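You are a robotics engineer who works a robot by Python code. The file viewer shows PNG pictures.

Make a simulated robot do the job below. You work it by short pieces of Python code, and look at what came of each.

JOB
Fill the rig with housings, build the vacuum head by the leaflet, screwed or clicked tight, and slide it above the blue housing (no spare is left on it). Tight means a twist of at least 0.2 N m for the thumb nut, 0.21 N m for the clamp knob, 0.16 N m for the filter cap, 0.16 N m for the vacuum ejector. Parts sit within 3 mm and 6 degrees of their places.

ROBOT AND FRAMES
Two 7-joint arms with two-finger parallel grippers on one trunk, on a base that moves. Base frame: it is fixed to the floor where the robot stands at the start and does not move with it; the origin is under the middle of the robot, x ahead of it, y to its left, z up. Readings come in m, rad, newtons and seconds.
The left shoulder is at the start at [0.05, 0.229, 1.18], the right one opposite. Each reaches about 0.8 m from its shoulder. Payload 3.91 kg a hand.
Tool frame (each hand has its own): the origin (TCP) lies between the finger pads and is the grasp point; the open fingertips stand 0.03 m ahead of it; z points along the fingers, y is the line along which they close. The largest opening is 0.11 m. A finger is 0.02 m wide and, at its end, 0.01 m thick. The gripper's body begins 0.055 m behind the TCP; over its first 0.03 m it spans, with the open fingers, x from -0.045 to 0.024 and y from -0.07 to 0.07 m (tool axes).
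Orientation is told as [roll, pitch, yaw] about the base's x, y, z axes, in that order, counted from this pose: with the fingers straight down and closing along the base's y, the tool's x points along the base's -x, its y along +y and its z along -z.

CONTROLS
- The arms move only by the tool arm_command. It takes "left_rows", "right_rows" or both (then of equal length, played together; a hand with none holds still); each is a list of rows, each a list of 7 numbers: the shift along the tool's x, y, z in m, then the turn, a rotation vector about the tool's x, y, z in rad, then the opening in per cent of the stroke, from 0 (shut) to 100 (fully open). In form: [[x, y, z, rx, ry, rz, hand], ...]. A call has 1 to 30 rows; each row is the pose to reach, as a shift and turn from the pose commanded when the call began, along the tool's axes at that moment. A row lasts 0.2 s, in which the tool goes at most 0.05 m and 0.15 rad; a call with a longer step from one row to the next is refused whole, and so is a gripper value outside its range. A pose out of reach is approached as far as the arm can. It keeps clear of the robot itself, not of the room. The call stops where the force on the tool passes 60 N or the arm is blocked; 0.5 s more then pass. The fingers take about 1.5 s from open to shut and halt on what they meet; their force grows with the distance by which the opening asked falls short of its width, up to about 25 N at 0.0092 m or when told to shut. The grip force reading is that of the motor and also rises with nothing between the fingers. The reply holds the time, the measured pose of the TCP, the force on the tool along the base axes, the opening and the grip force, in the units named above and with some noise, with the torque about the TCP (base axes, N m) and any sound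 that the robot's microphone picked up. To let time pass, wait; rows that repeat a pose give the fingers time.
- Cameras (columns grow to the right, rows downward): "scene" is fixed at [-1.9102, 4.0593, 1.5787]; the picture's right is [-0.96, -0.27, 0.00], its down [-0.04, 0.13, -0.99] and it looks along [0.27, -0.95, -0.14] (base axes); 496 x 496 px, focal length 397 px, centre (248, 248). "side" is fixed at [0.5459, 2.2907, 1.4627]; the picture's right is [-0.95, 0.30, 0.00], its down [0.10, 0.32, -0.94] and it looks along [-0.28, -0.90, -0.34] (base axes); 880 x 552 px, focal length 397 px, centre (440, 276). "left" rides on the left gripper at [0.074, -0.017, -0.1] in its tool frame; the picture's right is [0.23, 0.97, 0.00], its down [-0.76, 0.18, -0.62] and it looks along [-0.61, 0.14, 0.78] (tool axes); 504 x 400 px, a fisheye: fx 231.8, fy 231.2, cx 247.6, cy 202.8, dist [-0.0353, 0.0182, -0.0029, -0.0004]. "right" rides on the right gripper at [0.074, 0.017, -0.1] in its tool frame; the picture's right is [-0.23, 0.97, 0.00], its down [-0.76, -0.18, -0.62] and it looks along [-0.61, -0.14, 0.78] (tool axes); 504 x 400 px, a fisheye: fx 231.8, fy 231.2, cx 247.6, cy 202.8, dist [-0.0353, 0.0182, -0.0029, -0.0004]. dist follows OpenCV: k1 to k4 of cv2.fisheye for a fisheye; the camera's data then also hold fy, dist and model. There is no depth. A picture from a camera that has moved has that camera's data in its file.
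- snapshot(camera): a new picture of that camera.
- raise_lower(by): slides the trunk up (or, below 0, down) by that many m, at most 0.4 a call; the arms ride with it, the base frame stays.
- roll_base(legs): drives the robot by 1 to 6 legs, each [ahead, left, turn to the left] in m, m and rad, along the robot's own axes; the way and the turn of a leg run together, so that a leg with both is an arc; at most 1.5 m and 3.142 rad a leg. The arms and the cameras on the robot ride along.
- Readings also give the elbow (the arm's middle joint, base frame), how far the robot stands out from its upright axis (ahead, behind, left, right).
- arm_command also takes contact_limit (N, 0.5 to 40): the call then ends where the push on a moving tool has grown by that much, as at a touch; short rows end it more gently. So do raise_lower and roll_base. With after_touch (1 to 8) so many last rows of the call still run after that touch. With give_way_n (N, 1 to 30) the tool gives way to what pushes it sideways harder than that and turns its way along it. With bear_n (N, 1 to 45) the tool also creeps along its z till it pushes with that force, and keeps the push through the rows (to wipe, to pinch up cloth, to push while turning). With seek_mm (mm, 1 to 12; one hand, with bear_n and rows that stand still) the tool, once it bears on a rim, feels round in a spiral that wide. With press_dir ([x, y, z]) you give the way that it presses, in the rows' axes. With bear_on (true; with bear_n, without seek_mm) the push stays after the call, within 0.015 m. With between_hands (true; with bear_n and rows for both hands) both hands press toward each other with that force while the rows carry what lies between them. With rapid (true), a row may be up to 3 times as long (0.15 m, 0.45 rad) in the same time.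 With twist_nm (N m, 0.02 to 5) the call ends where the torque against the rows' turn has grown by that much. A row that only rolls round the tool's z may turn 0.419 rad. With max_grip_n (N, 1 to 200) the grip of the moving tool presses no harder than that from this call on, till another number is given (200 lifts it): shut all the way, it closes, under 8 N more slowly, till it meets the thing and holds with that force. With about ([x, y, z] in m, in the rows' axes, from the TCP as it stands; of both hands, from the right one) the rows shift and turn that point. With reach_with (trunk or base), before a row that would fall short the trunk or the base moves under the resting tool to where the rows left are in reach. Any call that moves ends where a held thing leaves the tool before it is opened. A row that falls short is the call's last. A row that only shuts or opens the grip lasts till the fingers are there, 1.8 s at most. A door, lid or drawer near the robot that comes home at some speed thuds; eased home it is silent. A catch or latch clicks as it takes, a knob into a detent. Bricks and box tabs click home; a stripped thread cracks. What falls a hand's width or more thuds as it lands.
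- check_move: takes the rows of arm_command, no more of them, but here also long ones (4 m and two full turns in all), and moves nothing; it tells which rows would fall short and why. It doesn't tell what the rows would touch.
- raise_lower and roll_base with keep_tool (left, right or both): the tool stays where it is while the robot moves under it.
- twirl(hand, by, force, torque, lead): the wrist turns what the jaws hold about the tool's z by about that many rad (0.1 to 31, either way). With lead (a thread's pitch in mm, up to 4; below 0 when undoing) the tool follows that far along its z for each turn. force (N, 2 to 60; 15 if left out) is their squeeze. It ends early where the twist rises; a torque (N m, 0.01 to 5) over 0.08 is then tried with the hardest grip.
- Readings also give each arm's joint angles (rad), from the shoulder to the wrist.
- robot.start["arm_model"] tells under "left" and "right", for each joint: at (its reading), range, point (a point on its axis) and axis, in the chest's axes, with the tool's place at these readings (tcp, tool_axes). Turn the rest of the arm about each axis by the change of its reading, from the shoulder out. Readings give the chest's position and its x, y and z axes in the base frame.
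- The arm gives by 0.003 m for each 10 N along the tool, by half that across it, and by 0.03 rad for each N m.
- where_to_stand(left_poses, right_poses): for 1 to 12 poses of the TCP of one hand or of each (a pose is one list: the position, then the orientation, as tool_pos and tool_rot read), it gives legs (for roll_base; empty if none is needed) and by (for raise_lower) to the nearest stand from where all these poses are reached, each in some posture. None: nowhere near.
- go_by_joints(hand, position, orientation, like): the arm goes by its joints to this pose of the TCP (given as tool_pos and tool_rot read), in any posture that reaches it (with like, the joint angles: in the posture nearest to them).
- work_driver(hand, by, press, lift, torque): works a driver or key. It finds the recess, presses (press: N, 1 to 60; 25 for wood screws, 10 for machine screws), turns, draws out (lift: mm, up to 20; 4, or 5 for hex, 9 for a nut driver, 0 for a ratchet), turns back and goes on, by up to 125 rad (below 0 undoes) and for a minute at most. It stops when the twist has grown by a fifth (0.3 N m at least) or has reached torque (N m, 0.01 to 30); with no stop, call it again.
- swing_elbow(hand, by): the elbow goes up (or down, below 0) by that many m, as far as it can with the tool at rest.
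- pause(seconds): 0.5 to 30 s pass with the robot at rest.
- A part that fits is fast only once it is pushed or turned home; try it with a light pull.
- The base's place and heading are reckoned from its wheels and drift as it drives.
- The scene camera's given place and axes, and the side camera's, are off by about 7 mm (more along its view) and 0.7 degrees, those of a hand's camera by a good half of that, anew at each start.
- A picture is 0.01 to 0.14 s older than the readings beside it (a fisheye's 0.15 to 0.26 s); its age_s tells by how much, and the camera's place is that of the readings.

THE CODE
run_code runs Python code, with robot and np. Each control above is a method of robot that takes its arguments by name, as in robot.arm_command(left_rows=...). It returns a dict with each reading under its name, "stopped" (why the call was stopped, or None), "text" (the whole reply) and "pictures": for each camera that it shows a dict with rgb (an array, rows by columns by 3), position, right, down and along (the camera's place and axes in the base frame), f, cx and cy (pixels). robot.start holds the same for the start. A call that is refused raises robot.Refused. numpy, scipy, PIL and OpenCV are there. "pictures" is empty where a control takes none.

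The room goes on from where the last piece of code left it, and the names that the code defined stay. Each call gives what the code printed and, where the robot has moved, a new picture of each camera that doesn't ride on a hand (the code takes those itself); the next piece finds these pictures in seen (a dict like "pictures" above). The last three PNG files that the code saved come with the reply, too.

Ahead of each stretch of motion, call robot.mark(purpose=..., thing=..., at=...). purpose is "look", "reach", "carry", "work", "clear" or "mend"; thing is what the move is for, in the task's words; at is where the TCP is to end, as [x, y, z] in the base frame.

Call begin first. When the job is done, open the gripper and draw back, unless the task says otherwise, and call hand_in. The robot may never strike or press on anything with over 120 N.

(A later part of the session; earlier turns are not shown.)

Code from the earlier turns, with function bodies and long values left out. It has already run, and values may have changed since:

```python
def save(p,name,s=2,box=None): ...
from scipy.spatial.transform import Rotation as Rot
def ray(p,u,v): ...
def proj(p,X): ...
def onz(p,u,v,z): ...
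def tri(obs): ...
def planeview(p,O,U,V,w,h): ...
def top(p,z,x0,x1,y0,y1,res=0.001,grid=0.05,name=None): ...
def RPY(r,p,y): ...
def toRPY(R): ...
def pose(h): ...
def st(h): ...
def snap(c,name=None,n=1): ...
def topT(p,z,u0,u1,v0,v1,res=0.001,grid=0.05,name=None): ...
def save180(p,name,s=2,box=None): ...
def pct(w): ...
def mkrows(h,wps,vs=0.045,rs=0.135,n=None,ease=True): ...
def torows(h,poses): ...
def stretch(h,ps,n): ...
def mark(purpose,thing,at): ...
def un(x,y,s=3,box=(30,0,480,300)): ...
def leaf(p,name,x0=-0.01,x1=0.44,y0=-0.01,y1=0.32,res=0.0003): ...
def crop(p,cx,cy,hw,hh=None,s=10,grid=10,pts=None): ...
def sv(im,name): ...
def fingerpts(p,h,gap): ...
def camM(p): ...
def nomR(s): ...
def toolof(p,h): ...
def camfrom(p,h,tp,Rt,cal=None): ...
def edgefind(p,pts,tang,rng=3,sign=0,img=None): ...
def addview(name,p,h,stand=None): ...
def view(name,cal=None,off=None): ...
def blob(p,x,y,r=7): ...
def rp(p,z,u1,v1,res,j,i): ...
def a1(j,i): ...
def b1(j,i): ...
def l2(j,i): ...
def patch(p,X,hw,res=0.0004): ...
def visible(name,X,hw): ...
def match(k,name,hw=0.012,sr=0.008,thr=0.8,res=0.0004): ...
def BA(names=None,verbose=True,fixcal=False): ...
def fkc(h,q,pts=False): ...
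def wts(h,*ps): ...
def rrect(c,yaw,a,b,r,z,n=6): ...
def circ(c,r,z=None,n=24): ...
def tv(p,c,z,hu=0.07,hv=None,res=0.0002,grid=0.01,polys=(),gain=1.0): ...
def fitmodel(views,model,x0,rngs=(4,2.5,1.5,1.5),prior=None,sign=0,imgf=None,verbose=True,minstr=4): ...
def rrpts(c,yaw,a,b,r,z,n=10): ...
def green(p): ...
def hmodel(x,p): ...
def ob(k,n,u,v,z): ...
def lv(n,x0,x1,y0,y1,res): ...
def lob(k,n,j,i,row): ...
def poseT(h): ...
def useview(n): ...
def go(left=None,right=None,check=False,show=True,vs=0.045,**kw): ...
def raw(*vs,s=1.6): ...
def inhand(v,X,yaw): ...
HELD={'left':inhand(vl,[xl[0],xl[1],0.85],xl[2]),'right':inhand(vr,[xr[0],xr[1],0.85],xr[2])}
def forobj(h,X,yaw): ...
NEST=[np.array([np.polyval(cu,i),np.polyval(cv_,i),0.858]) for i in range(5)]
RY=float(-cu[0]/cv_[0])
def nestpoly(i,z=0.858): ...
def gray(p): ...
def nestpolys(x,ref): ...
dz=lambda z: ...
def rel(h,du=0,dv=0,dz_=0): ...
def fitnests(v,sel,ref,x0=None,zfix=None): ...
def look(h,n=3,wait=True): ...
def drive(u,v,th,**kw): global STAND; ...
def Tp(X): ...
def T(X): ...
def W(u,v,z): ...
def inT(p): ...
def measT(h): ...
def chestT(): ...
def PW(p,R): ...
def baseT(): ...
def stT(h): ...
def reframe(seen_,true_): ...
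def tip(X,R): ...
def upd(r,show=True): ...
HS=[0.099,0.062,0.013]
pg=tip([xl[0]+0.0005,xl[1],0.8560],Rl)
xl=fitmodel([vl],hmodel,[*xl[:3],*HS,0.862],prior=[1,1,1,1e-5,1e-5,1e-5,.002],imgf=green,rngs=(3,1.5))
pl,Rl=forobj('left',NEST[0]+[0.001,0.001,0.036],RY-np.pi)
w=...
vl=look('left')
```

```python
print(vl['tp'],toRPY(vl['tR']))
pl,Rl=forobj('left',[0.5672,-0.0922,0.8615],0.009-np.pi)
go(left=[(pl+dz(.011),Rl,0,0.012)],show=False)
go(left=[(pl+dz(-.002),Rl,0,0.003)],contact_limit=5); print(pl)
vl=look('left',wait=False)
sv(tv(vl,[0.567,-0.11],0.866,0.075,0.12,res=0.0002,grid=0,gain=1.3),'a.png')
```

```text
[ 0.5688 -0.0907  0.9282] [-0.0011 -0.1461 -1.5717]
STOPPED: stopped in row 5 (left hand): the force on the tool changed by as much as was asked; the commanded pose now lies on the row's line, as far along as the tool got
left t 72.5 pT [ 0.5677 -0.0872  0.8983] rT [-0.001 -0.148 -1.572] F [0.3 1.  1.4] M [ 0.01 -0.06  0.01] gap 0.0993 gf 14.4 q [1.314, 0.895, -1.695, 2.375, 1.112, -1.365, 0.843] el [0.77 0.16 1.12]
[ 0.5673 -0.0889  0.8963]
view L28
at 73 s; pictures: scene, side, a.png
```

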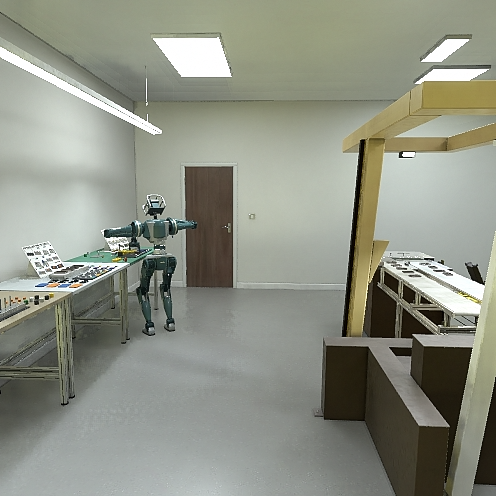

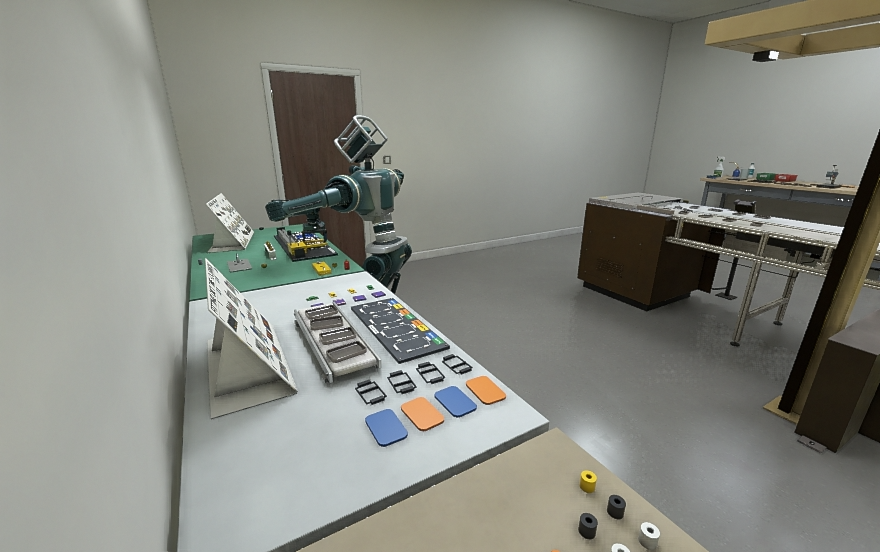

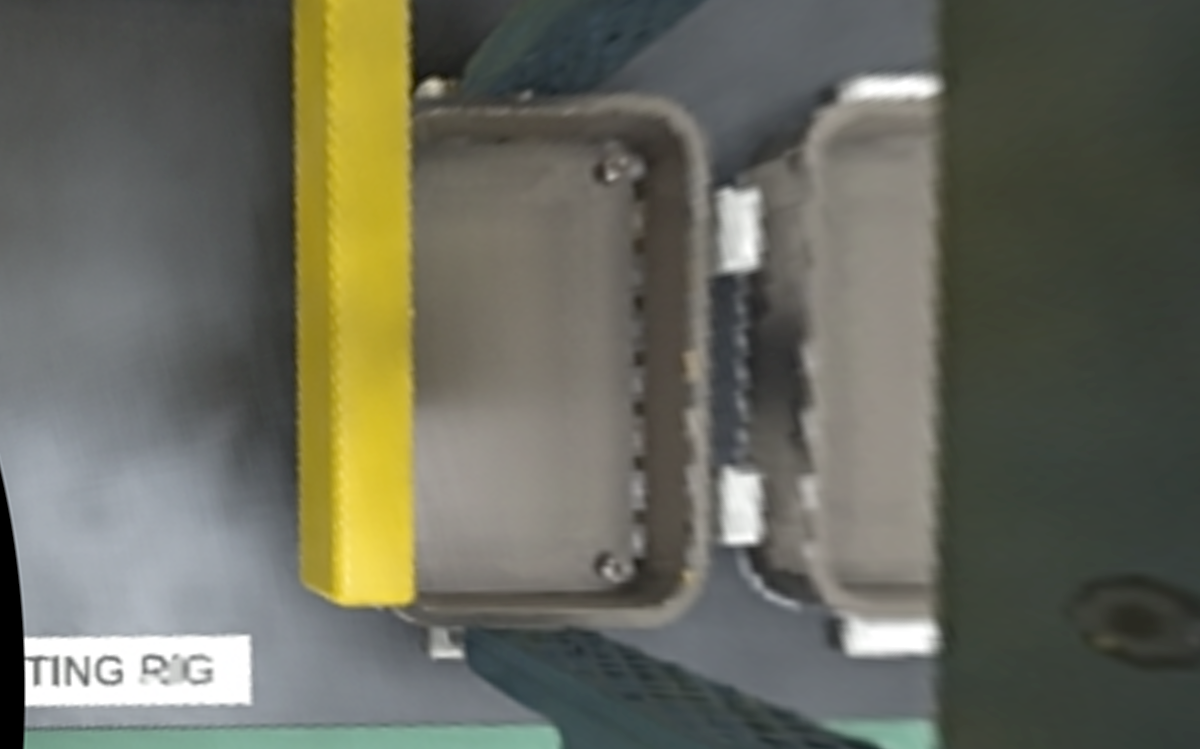

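```python
mark('clear','housing',(0.568,-0.09,0.96))
go(left=[(None,None,100)],show=False)
go(left=[(None,None,100),(rel('left',0,0,.06),None,100,0.02)])
vl=look('left')
sv(tv(vl,[0.60,-0.11],0.8735,0.13,0.18,res=0.00025,polys=[rrect(NEST[j]+[-0.002,-0.001,0],RY,0.099,0.062,0.012,0.8735) for j in range(3)]),'a.png')
ims=[]
for n in('L1','R1','L2','L19','L22','L27',vl['name']):
    v=view(n); c=proj(v,[0.70,0.005,0.95]); print(n,c)
sv(np.vstack([np.hstack([crop(view(n),*proj(view(n),X),40,s=6) for n,X in row]) for row in([('L1',[.71,.005,.96]),('R1',[.71,.005,.96]),('L2',[.71,.005,.96])],[('L19',[.715,.005,.985]),('L19',[.69,.005,.92]),('L27',[.69,-.02,.92])])]),'b.png')
sv(raw(vl,s=2),'c.png')
```

```text
left t 74.4 pT [ 0.568  -0.0891  0.9585] rT [-0.001 -0.149 -1.57 ] F [ 0.1 -0.4  0.4] M [-0.02  0.    0.  ] gap 0.1101 gf 0.2 q [1.433, 0.908, -1.573, 2.426, 1.321, -1.463, 0.843] el [0.78 0.16 1.15]
view L29
L1 [213.3053 180.4544]
R1 [411.4925 107.2505]
L2 [141.1218  27.2031]
L19 [447.7308 126.0332]
L22 [397.7301 292.1405]
L27 [512.1754 150.9754]
L29 [480.0686 126.5216]
at 75 s; pictures: scene, side, a.png, b.png, c.png
```

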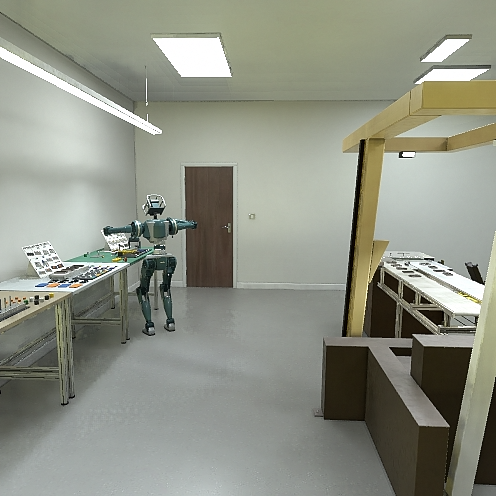

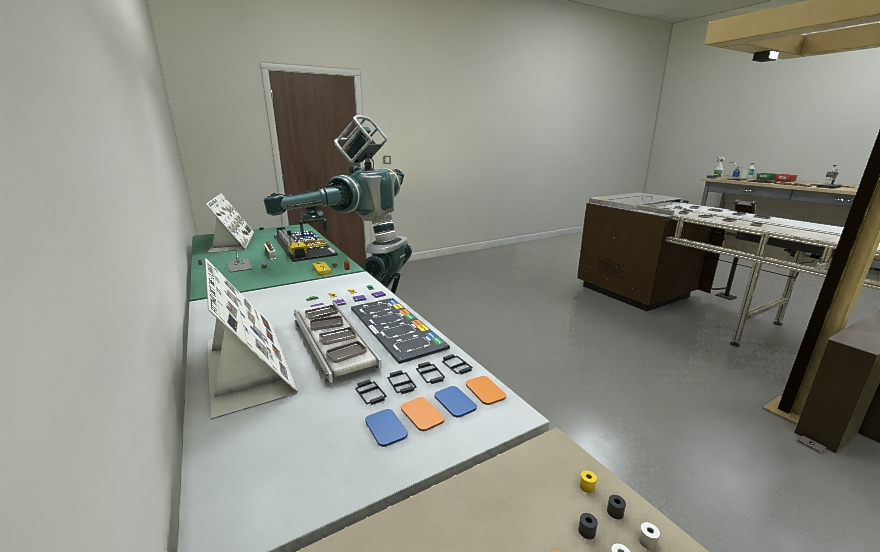

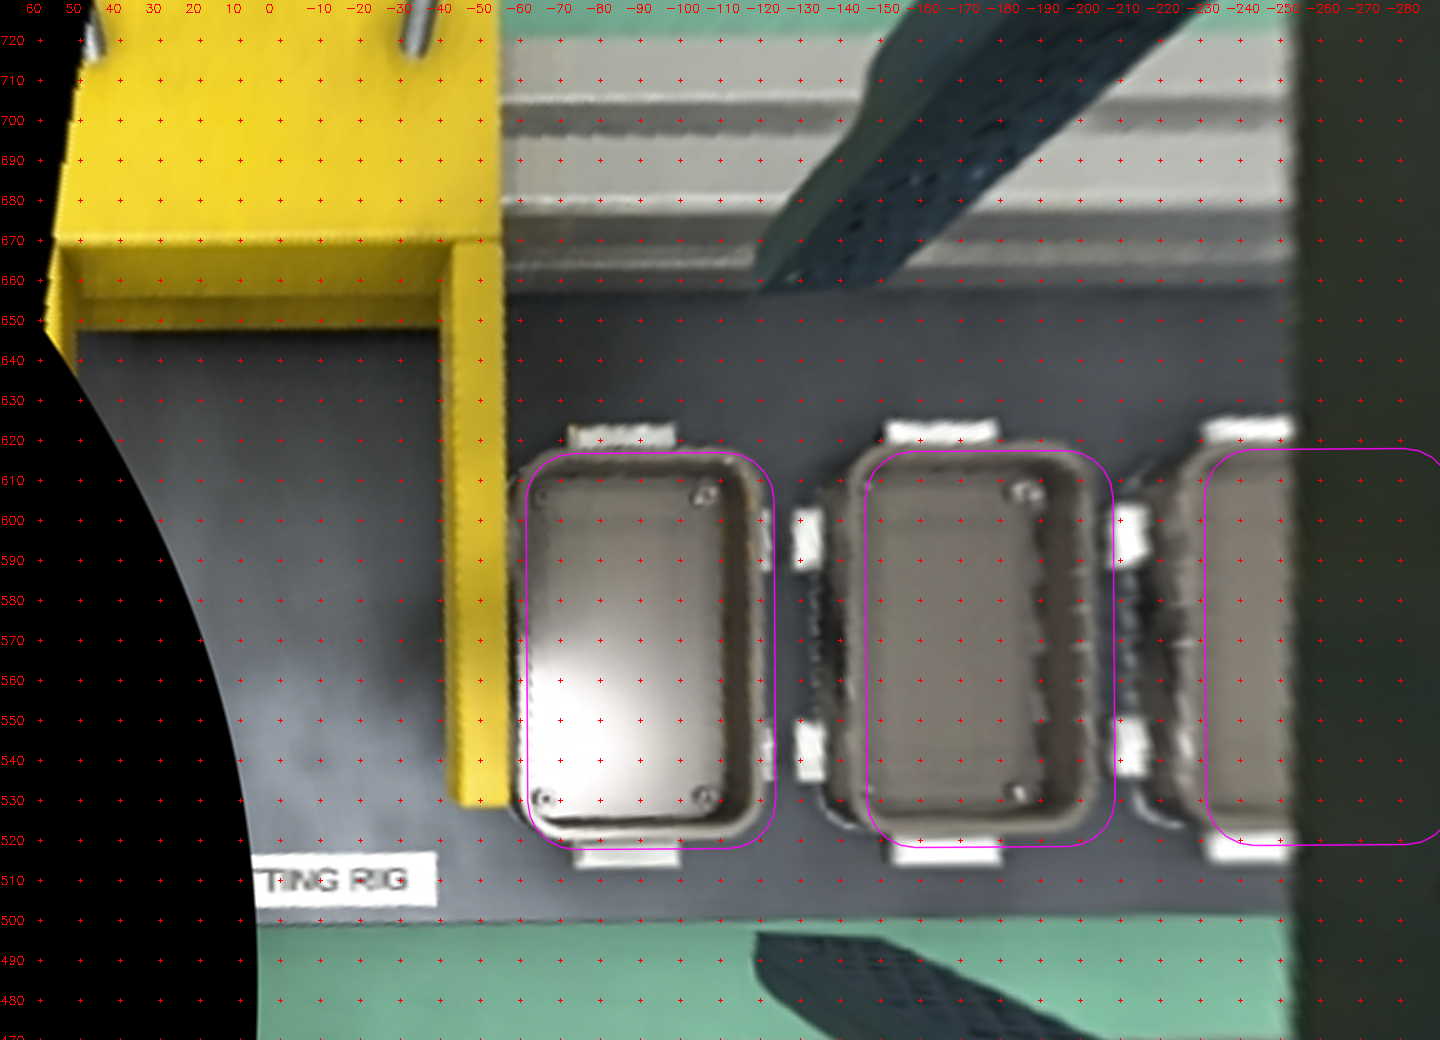

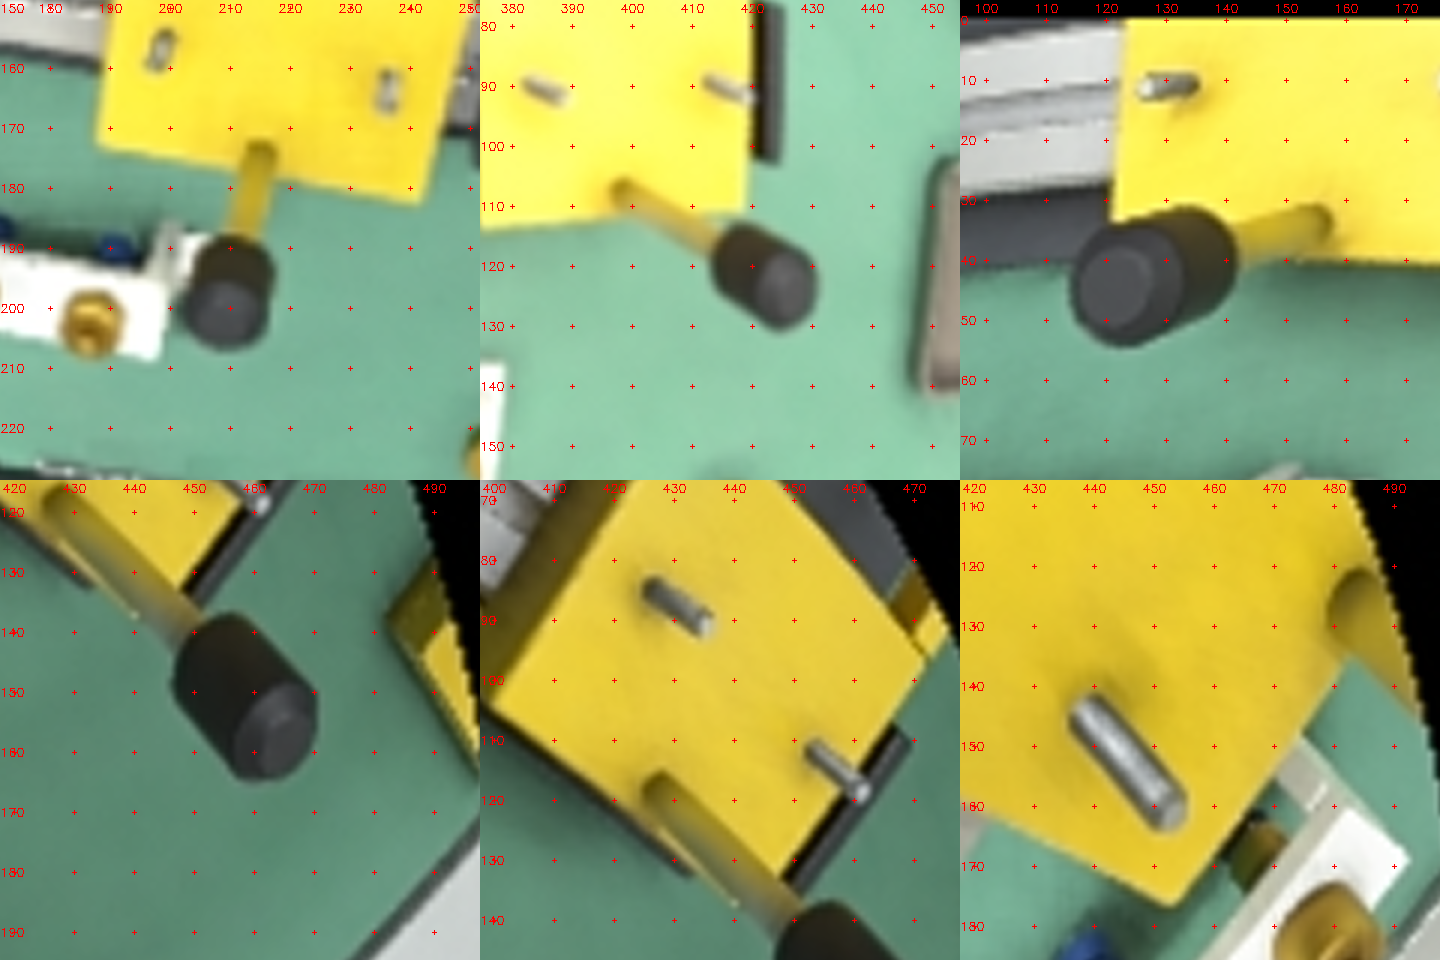

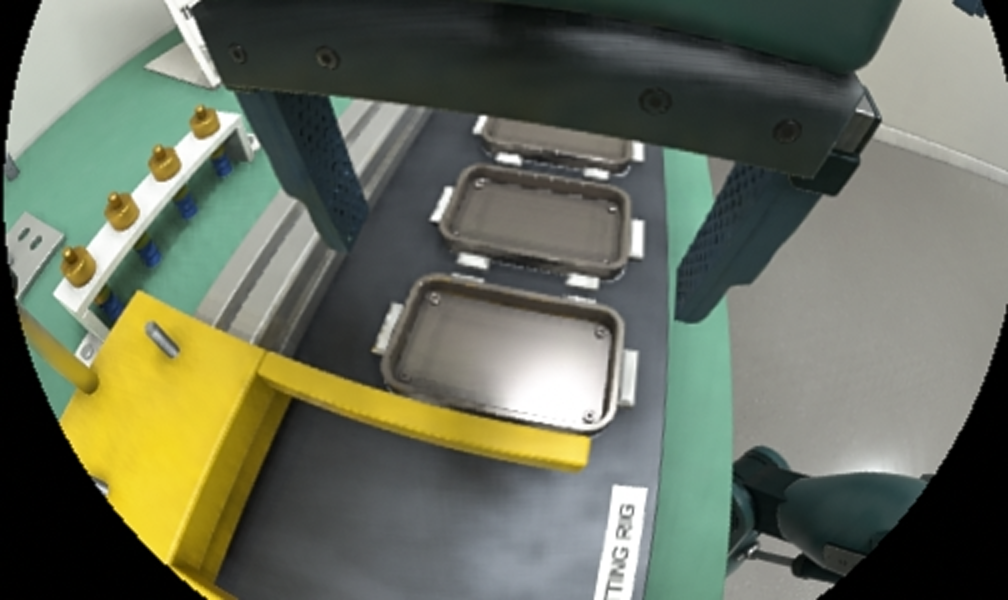

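```python
def fitplane(n,sel,ref,x0,cal=None):
    v=view(n,cal=cal,off=np.zeros(6)); base=rrpts((0,0),0,.0995,.063,.012,0)[0]
    def model(x,p):
        Ps=[];Ts=[]
        for i,um in sel.items():
            c=(i-ref)*0.085*np.array([0,-1.]); a,b=rrpts(c,0,x[6],x[7],.012,0); keep=base[:,0]<um
            Ps.append(a[keep]);Ts.append(b[keep])
        Rm=Rot.from_euler('xyz',[x[4],x[5],x[2]]).as_matrix()
        return np.vstack(Ps)@Rm.T+[x[0],x[1],x[3]],np.vstack(Ts)@Rm.T
    print(n,v['tp'].round(4),toRPY(v['tR']).round(3),end=' ')
    return fitmodel([v],model,[*x0,0,0,.0996,.0632],rngs=(3,2,1.5,1.2),prior=[1,1,1,1,1,1,.0003,.0003],sign=-1,imgf=gray,minstr=12)
fitplane('L7',{0:1,2:1,1:-.04},1,[0.5693,-0.1749,0.0106,0.860])
fitplane('L9',{0:1,2:1},1,[0.5693,-0.1749,0.0106,0.860])
fitplane('L22',{0:1,2:-.02},2,[0.5719,-0.2599,0.011,0.861])
fitplane('L1',{0:1,1:1,2:1,4:1},2,[0.571,-0.26,0.006,0.860])
fitplane('R8',{2:1,4:1},3,[0.5703,-0.3458,0.0053,0.8607])
fitplane('R10',{2:1,4:1},3,[0.5703,-0.3458,0.0053,0.8607])
fitplane('R16',{2:1,4:-.038},4,[0.5701,-0.4316,0.008,0.860])
fitplane('R1',{0:1,1:1,2:1,4:1},2,[0.571,-0.26,0.006,0.860]);
```

```text
L7 [ 0.5705 -0.1756  0.9187] [0.006 0.006 0.009] fit [ 0.5693 -0.1749  0.0107  0.8598  0.0018 -0.0001  0.0996  0.0632] med res 0.10 110
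L9 [ 0.5692 -0.1741  0.8929] [0.006 0.006 0.01 ] fit [ 0.5699 -0.1743  0.0102  0.86    0.0028 -0.0016  0.0996  0.063 ] med res 0.09 83
L22 [ 0.5564 -0.2595  0.9282] [ 0.001 -0.347  0.007] fit [ 0.5729 -0.2596  0.015   0.8596  0.0092  0.0025  0.1     0.0634] med res 0.14 76
L1 [0.5749 0.0301 1.1453] [-0.001 -0.001  0.007] fit [ 0.5718 -0.2615  0.0103  0.8575  0.0038 -0.01    0.1001  0.0642] med res 0.14 173
R8 [ 0.5733 -0.3456  0.9188] [-0.003 -0.001 -0.003] fit [ 0.5703 -0.3457  0.005   0.8607 -0.0022 -0.0017  0.0997  0.0633] med res 0.11 91
R10 [ 0.5705 -0.3461  0.8924] [ 0.001 -0.     0.011] fit [ 0.5704 -0.3458  0.0081  0.8602 -0.0024 -0.0046  0.0997  0.0632] med res 0.10 80
R16 [ 0.5734 -0.4309  0.9236] [-0.002 -0.003  0.001] fit [ 0.5702 -0.4316  0.0088  0.8588  0.0079  0.0006  0.0997  0.0632] med res 0.09 70
R1 [ 0.6777 -0.2353  1.1406] [-0.001  0.002  0.007] fit [ 0.5704 -0.2621  0.0081  0.8593 -0.0027  0.0001  0.1002  0.064 ] med res 0.13 147
at 75 s; pictures: none, as the robot has not moved
```

```python
def tr(**d):
    X,e=tri([(view(n),*uv) for n,uv in d.items()]); return X,e
print('studR base',tr(L1=(199.3,155.3),R1=(383,89.3),L2=(133.8,10.6),L19=(426.3,84.6),L27=(438.7,144)))
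print('studR top',tr(L1=(197.6,158.8),R1=(387.8,91.6),L2=(127.3,11.2),L19=(434.8,90.8),L27=(452.3,160.8)))
print('studL base',tr(L1=(236.5,161.8),R1=(413,89.2),L19=(453.3,111.5)))
print('studL top',tr(L1=(236.3,166),R1=(419,91.6),L19=(461,118.3)))
print('handle top',tr(L1=(209.3,201),R1=(425.3,123.5),L2=(121,43.7),L19=(463.7,157.7)))
print('corner BR',tr(L1=(187.7,172.7),L19=(398.5,103.7),L27=(453,176.7)))
sv(np.hstack([tv(view(n),(0.968,0.025),0.854,0.07,0.11,res=0.0003) for n in('L25','L20')]),'a.png')
sv(np.hstack([tv(view(n),(0.63,0.005),0.909,0.11,0.07,res=0.00025) for n in('L1','L29')]),'b.png')
sv(np.hstack([crop(view(n),*proj(view(n),[.968,-.019,.88]),35,s=7) for n in('L20','L5','L19')]),'c.png')
```

```text
studR base (array([ 0.6799, -0.026 ,  0.9142]), [[0.1, -0.3], [0.4, -0.0], [-0.8, -0.7], [-1.6, -0.5], [2.4, -0.9]])
studR top (array([ 0.6798, -0.0263,  0.9303]), [[-0.2, 0.7], [0.8, -0.1], [-1.0, -0.9], [-2.0, -1.4], [1.9, -2.2]])
studL base (array([0.6789, 0.0352, 0.9164]), [[-0.2, 0.4], [0.6, -0.4], [-0.8, -0.5]])
studL top (array([0.6787, 0.0357, 0.9322]), [[-0.1, 0.9], [0.6, -0.6], [-0.8, -0.9]])
handle top (array([0.7113, 0.0048, 0.9897]), [[-0.7, 1.0], [1.4, 0.2], [0.5, -0.7], [-1.3, -2.0]])
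corner BR (array([ 0.7186, -0.0427,  0.9138]), [[-0.3, 0.2], [-0.3, -1.0], [1.3, -0.6]])
at 75 s; pictures: a.png, b.png, c.png
```

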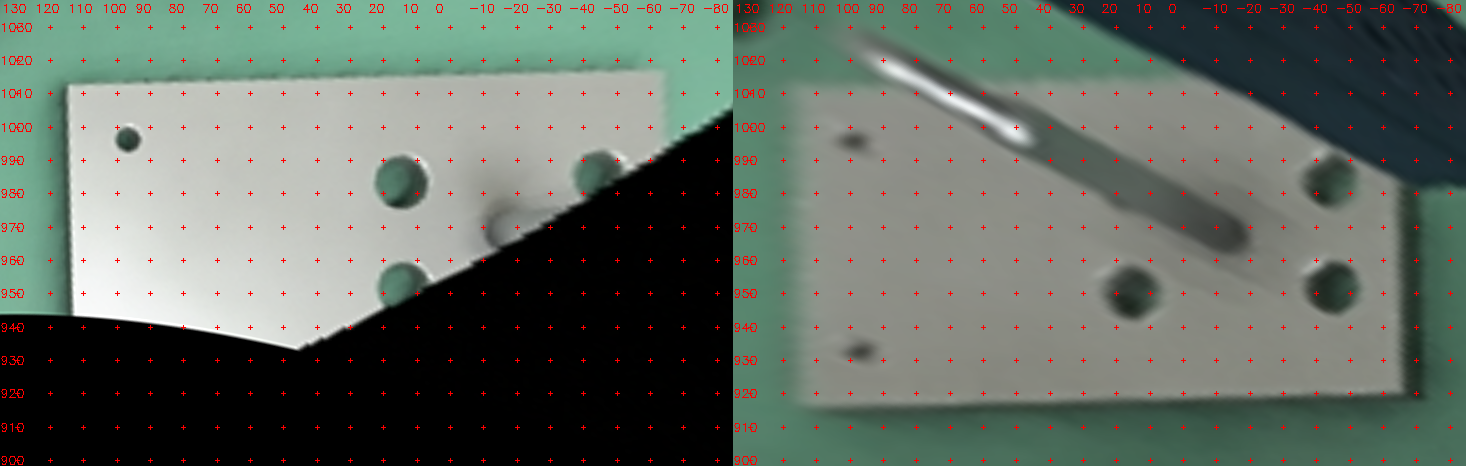

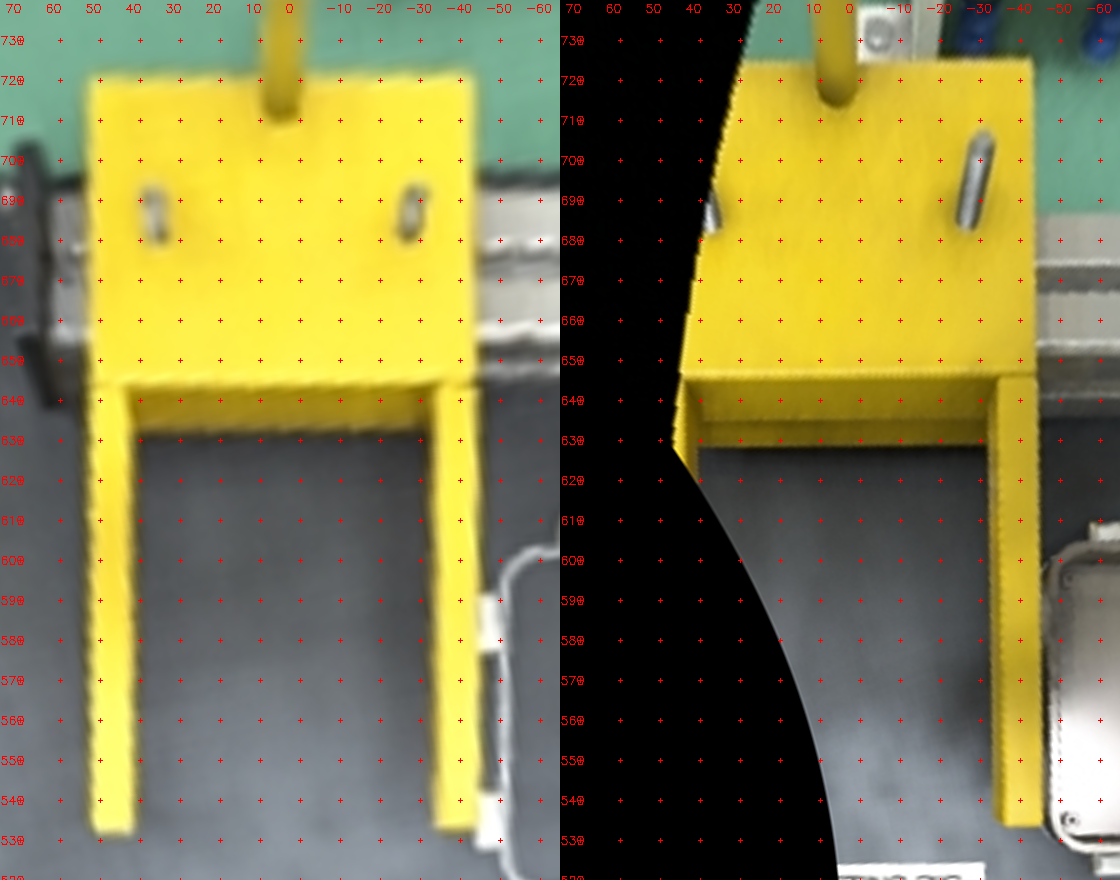

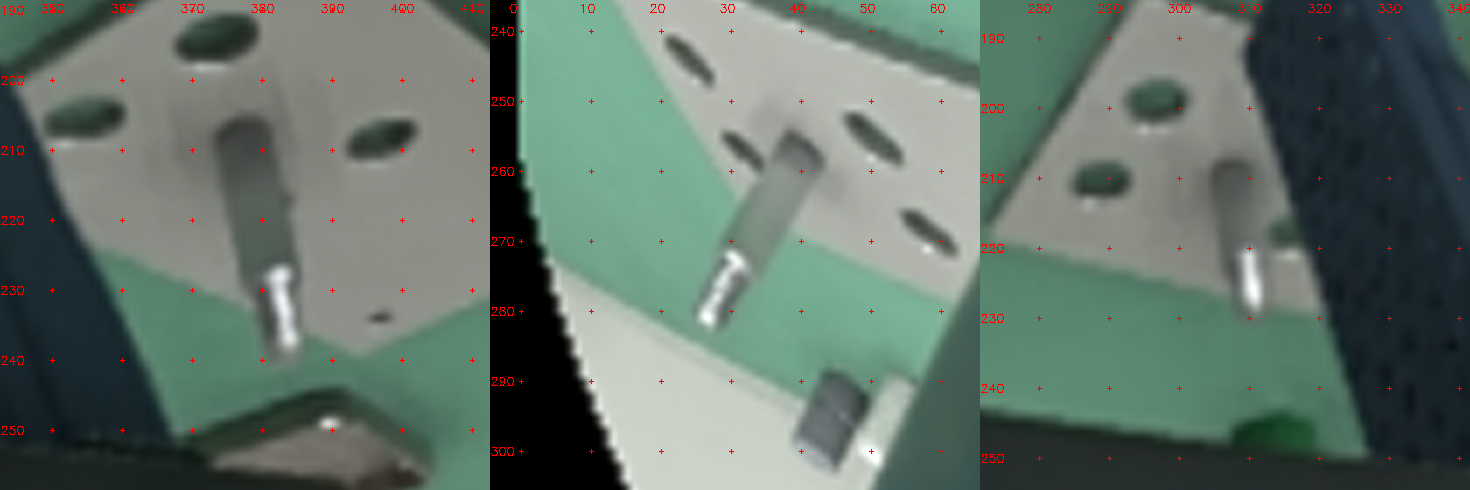

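```python
Rl=RPY(0,0,-1.548)
w=[((0.60,-0.11,1.02),None,100),((0.72,-0.10,1.05),Rl,100),((0.90,-0.01,1.0),Rl,100),((0.966,0.022,0.945),Rl,100)]
go(left=w+[((0.966,0.022,0.88),Rl,100)],check=True)
mark('reach','plate',(0.966,0.022,0.881))
go(left=w)
vl=look('left')
def platepts(x,z,L=0.18,Wd=0.096):
    # x: centre u,v, yaw of the direction from the small-hole end to the post end
    Rz=Rot.from_euler('z',x[2]).as_matrix(); c=np.array([x[0],x[1],z]); out=[]
    for a,b,r in((-0.072,.031,.0035),(-0.072,-.031,.0035),(0.01,.0165,.0078),(0.01,-.0165,.0078),(0.07,.0165,.0078),(0.07,-.0165,.0078)):
        out.append(circ(c+Rz@[a,b,0],r))
    return out+[rrect(x,x[2],L,Wd,1e-5,z,2)]
sv(tv(vl,(0.966,0.025),0.854,0.075,0.12,res=0.00018,polys=platepts([0.966,0.024,-1.548],0.854)),'a.png'); sv(raw(vl,s=2),'b.png')
```

```text
15 rows: every row is in reach
left t 78.0 pT [0.9648 0.0234 0.9444] rT [-0.004  0.002 -1.544] F [-0.6  0.   0.3] M [ 0.01 -0.02  0.01] gap 0.1101 gf 0.1 q [1.412, 1.21, -1.501, 1.246, 1.541, -1.482, -0.62] el [0.77 0.25 1.16]
view L30
at 79 s; pictures: scene, side, a.png, b.png
```

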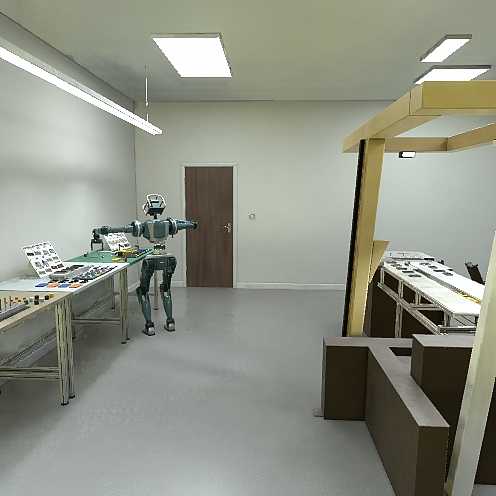

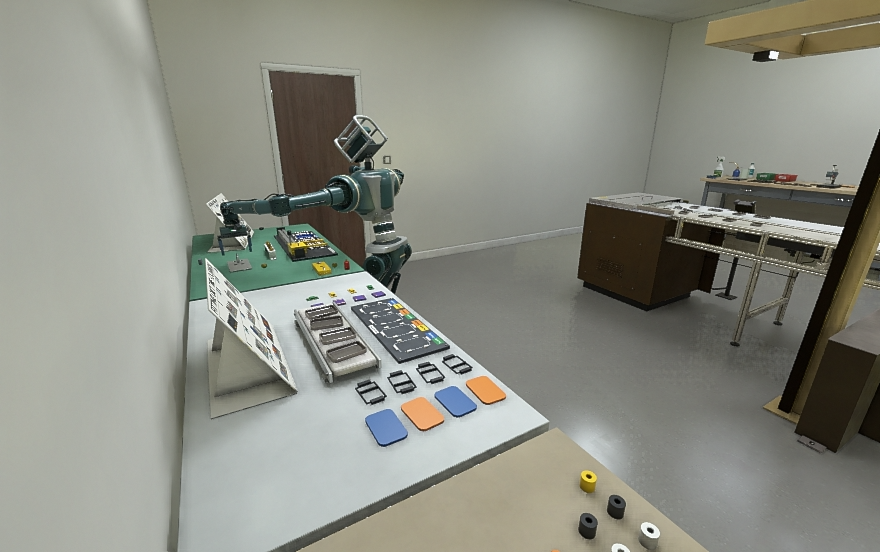

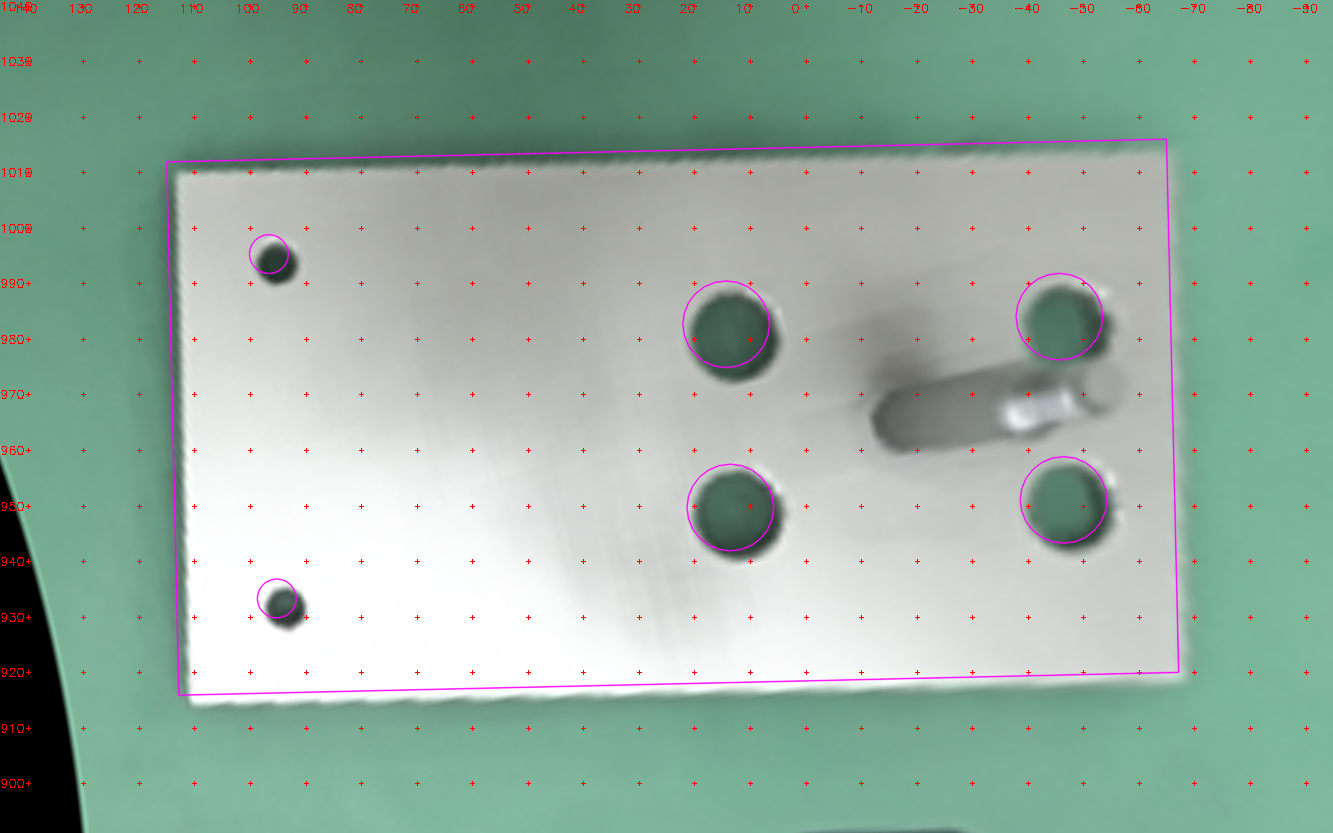

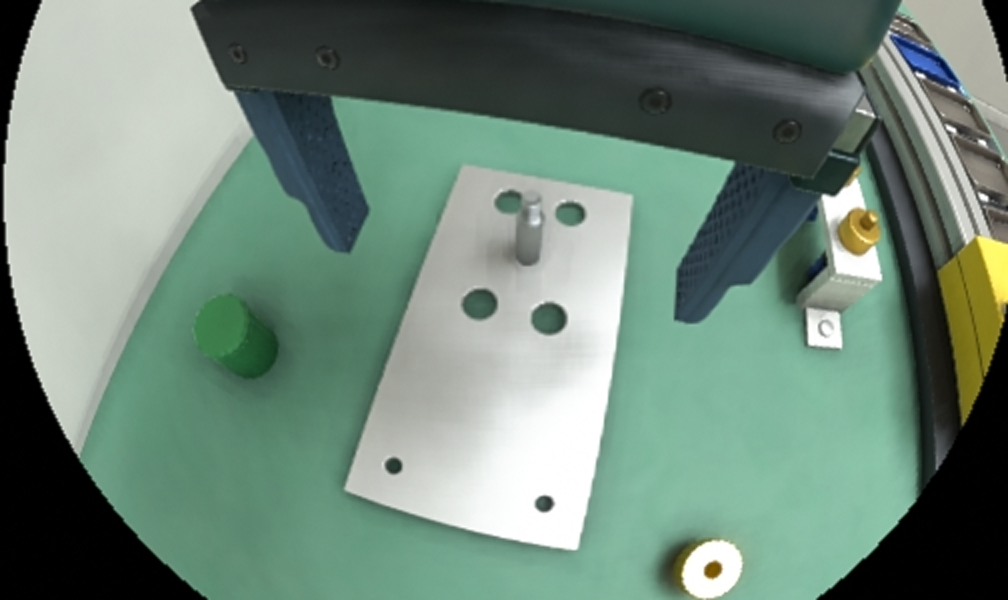

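```python
pg=np.array([0.9645,0.0205,0.8805])
go(left=[(pg+dz(.012),Rl,98,0.03)],show=False)
go(left=[(pg+dz(-.004),Rl,98,0.003)],contact_limit=3)
```

```text
STOPPED: stopped in row 6 (left hand): the force on the tool changed by as much as was asked; the commanded pose now lies on the row's line, as far along as the tool got
left t 81.2 pT [0.9654 0.0192 0.8809] rT [-0.002  0.002 -1.544] F [0.3 0.6 0.3] M [-0.02  0.    0.01] gap 0.1101 gf 0.0 q [1.309, 1.155, -1.562, 1.171, 1.562, -1.321, -0.639] el [0.77 0.24 1.15]
at 81 s; pictures: scene, side
```

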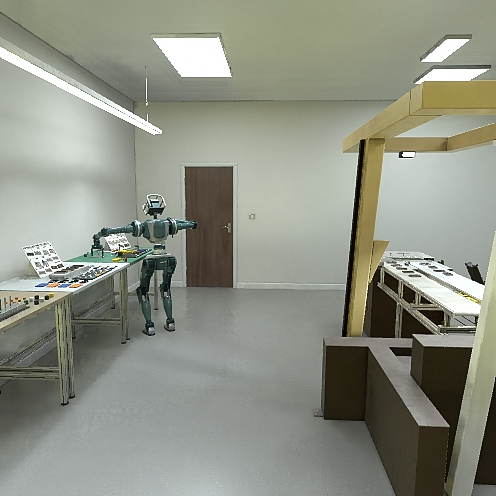

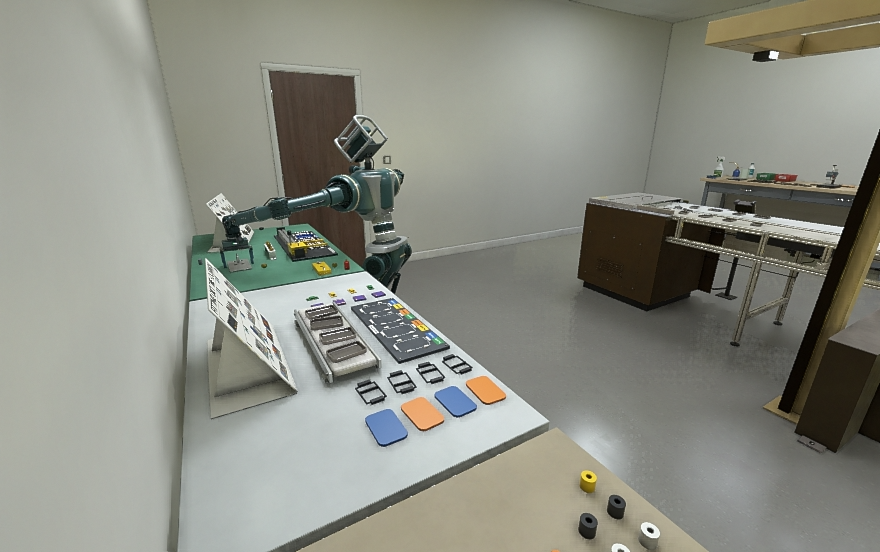

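```python
go(left=[(rel('left',0,0,-.0006),None,98)],show=False)
go(left=[(None,None,0)],max_grip_n=200)
vl=look('left',wait=False); v0=vl
def platemodel(x,p):
    Rm=Rot.from_euler('zyx',[0,x[4],x[5]]).as_matrix(); Rm=Rot.from_euler('z',x[2]).as_matrix()@Rm; Ps=[];Ts=[]
    t=np.linspace(0,2*np.pi,16,endpoint=False)
    for a,b,r in((-0.072,.031,.0036),(-0.072,-.031,.0036),(0.01,.016,.008),(0.01,-.016,.008)):
        Ps.append(np.c_[a+r*np.cos(t),b+r*np.sin(t),0*t]);Ts.append(np.c_[-np.sin(t),np.cos(t),0*t])
    s=np.r_[np.linspace(-.085,-.02,14),np.linspace(.03,.055,5)]
    for b in(.048,-.048): Ps.append(np.c_[s,0*s+b,0*s]);Ts.append(np.c_[0*s+1,0*s,0*s])
    s=np.linspace(-.04,.04,12);Ps.append(np.c_[0*s-.09,s,0*s]);Ts.append(np.c_[0*s,0*s+1,0*s])
    return np.vstack(Ps)@Rm.T+[x[0],x[1],x[3]],np.vstack(Ts)@Rm.T
xp=fitmodel([vl],platemodel,[0.965,0.0225,-1.546,0.854,0,0],imgf=gray,rngs=(3,2,1.5)); print(vl['tp'])
HELD['left']=inhand(vl,[xp[0],xp[1],xp[3]],xp[2]); print(HELD['left'][0])
mark('carry','plate',(0.86,0.02,1.0))
go(left=[(rel('left',0,0,.03),None,0,0.015)])
vl=look('left')
c=vl['tp']+vl['tR']@HELD['left'][0]; print(c)
xp=fitmodel([vl],platemodel,[c[0],c[1],-1.546,c[2],0,0],imgf=gray,rngs=(3,2,1.5))
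sv(raw(v0,vl),'b.png')
```

```text
left t 83.0 pT [0.9648 0.0223 0.88  ] rT [ 0.     0.003 -1.55 ] F [-0.8 -0.4  0.3] M [0.09 0.1  0.02] gap 0.0958 gf 24.7 q [1.307, 1.159, -1.56, 1.175, 1.56, -1.319, -0.646] el [0.77 0.24 1.15]
view L31
fit [ 0.9653  0.0235 -1.5454  0.8536  0.0016  0.0041] med res 0.13 114
[0.9653 0.021  0.8807]
[0.0024 0.0001 0.0272]
left t 83.8 pT [0.9649 0.022  0.9106] rT [ 0.     0.003 -1.552] F [ 0.8  0.5 -2.2] M [ 0.    0.   -0.01] gap 0.0958 gf 24.8 q [1.356, 1.187, -1.534, 1.215, 1.55, -1.393, -0.635] el [0.77 0.25 1.15]
view L32
[0.9651 0.0255 0.8831]
fit [ 0.9651  0.0255 -1.5458  0.8831  0.0013  0.0065] med res 0.14 114
at 84 s; pictures: scene, side, b.png
```

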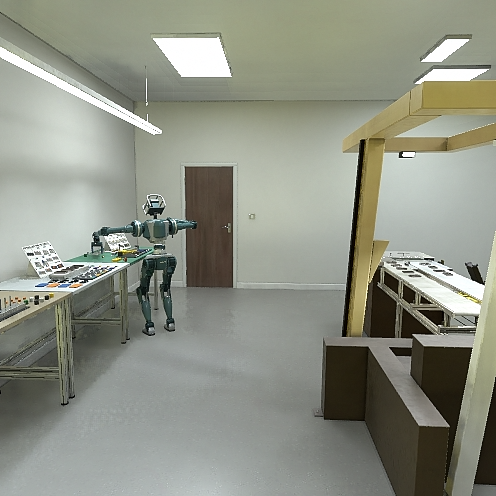

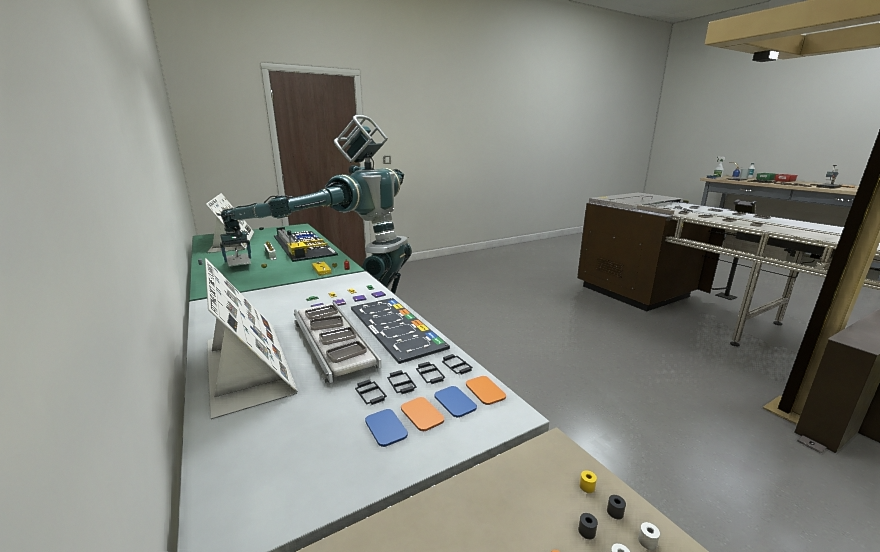

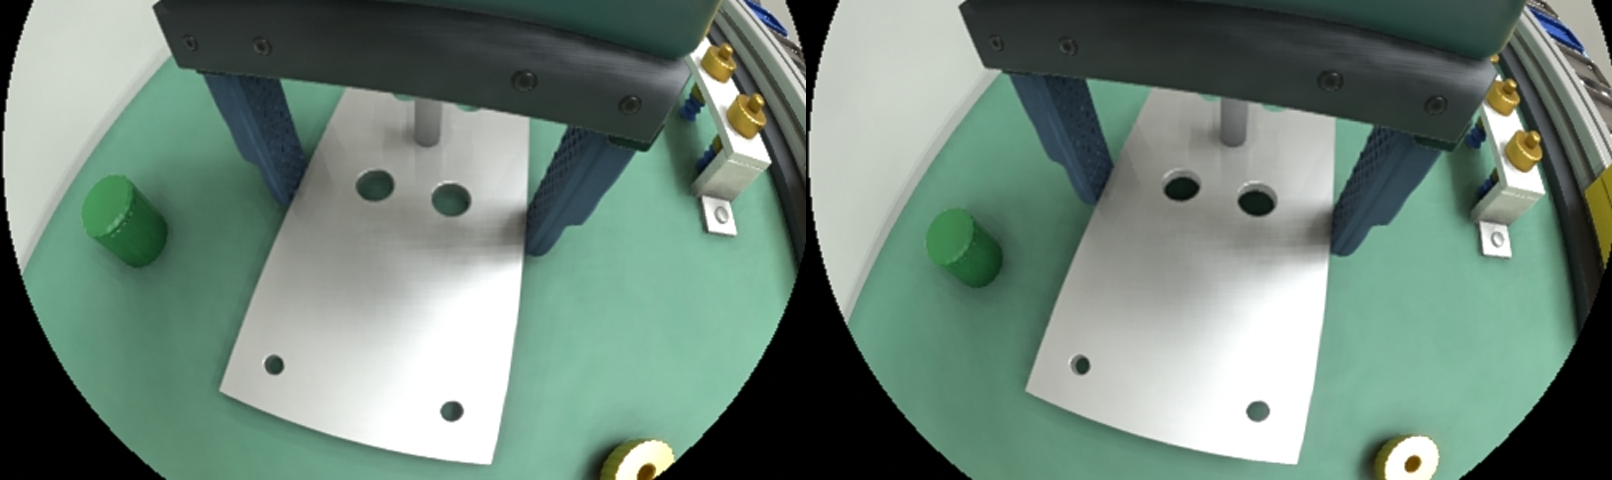

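```python
go(left=[((0.95,0.022,0.97),None,0,0.03),((0.82,0.03,1.045),RPY(0,0,-1.9),0,0.035)])
drive(0.257,-0.178,0.0,keep_tool='left')
vl=look('left')
sv(raw(vl,s=2),'b.png')
top(vl,0.861,0.45,1.15,-0.3,0.45,0.0006,0.05,'c.png');
```

```text
left t 86.4 pT [0.8232 0.0291 1.0436] rT [-0.003 -0.002 -1.895] F [ 1.2  0.2 -2.6] M [-0.01  0.02  0.01] gap 0.0958 gf 24.5 q [1.536, 1.438, -1.365, 1.918, 1.625, -1.733, -0.524] el [0.74 0.31 1.18]
base [ 0.2638 -0.1786  0.0018] trunk [-0.401, 0.102]
left t 94.0 pT [0.8226 0.0348 1.0444] rT [-0.002 -0.003 -1.885] F [ 0.5  0.2 -3. ] M [-0.01 -0.01 -0.01] gap 0.0958 gf 25.0 q [1.607, 0.583, -1.457, 1.276, 1.564, -1.709, -1.196] el [0.58 0.21 1.19]
right t 94.0 pT [ 0.5628 -0.457   1.0572] rT [0.    0.004 0.004] F [-0.5  0.1 -0.1] M [-0.   -0.01 -0.06] gap 0.0727 gf 0.1 q [1.518, 1.349, -1.237, 2.384, -1.37, 1.775, -2.091] el [ 0.4  -0.7   1.18]
view L33
at 94 s; pictures: scene, side, b.png, c.png
```

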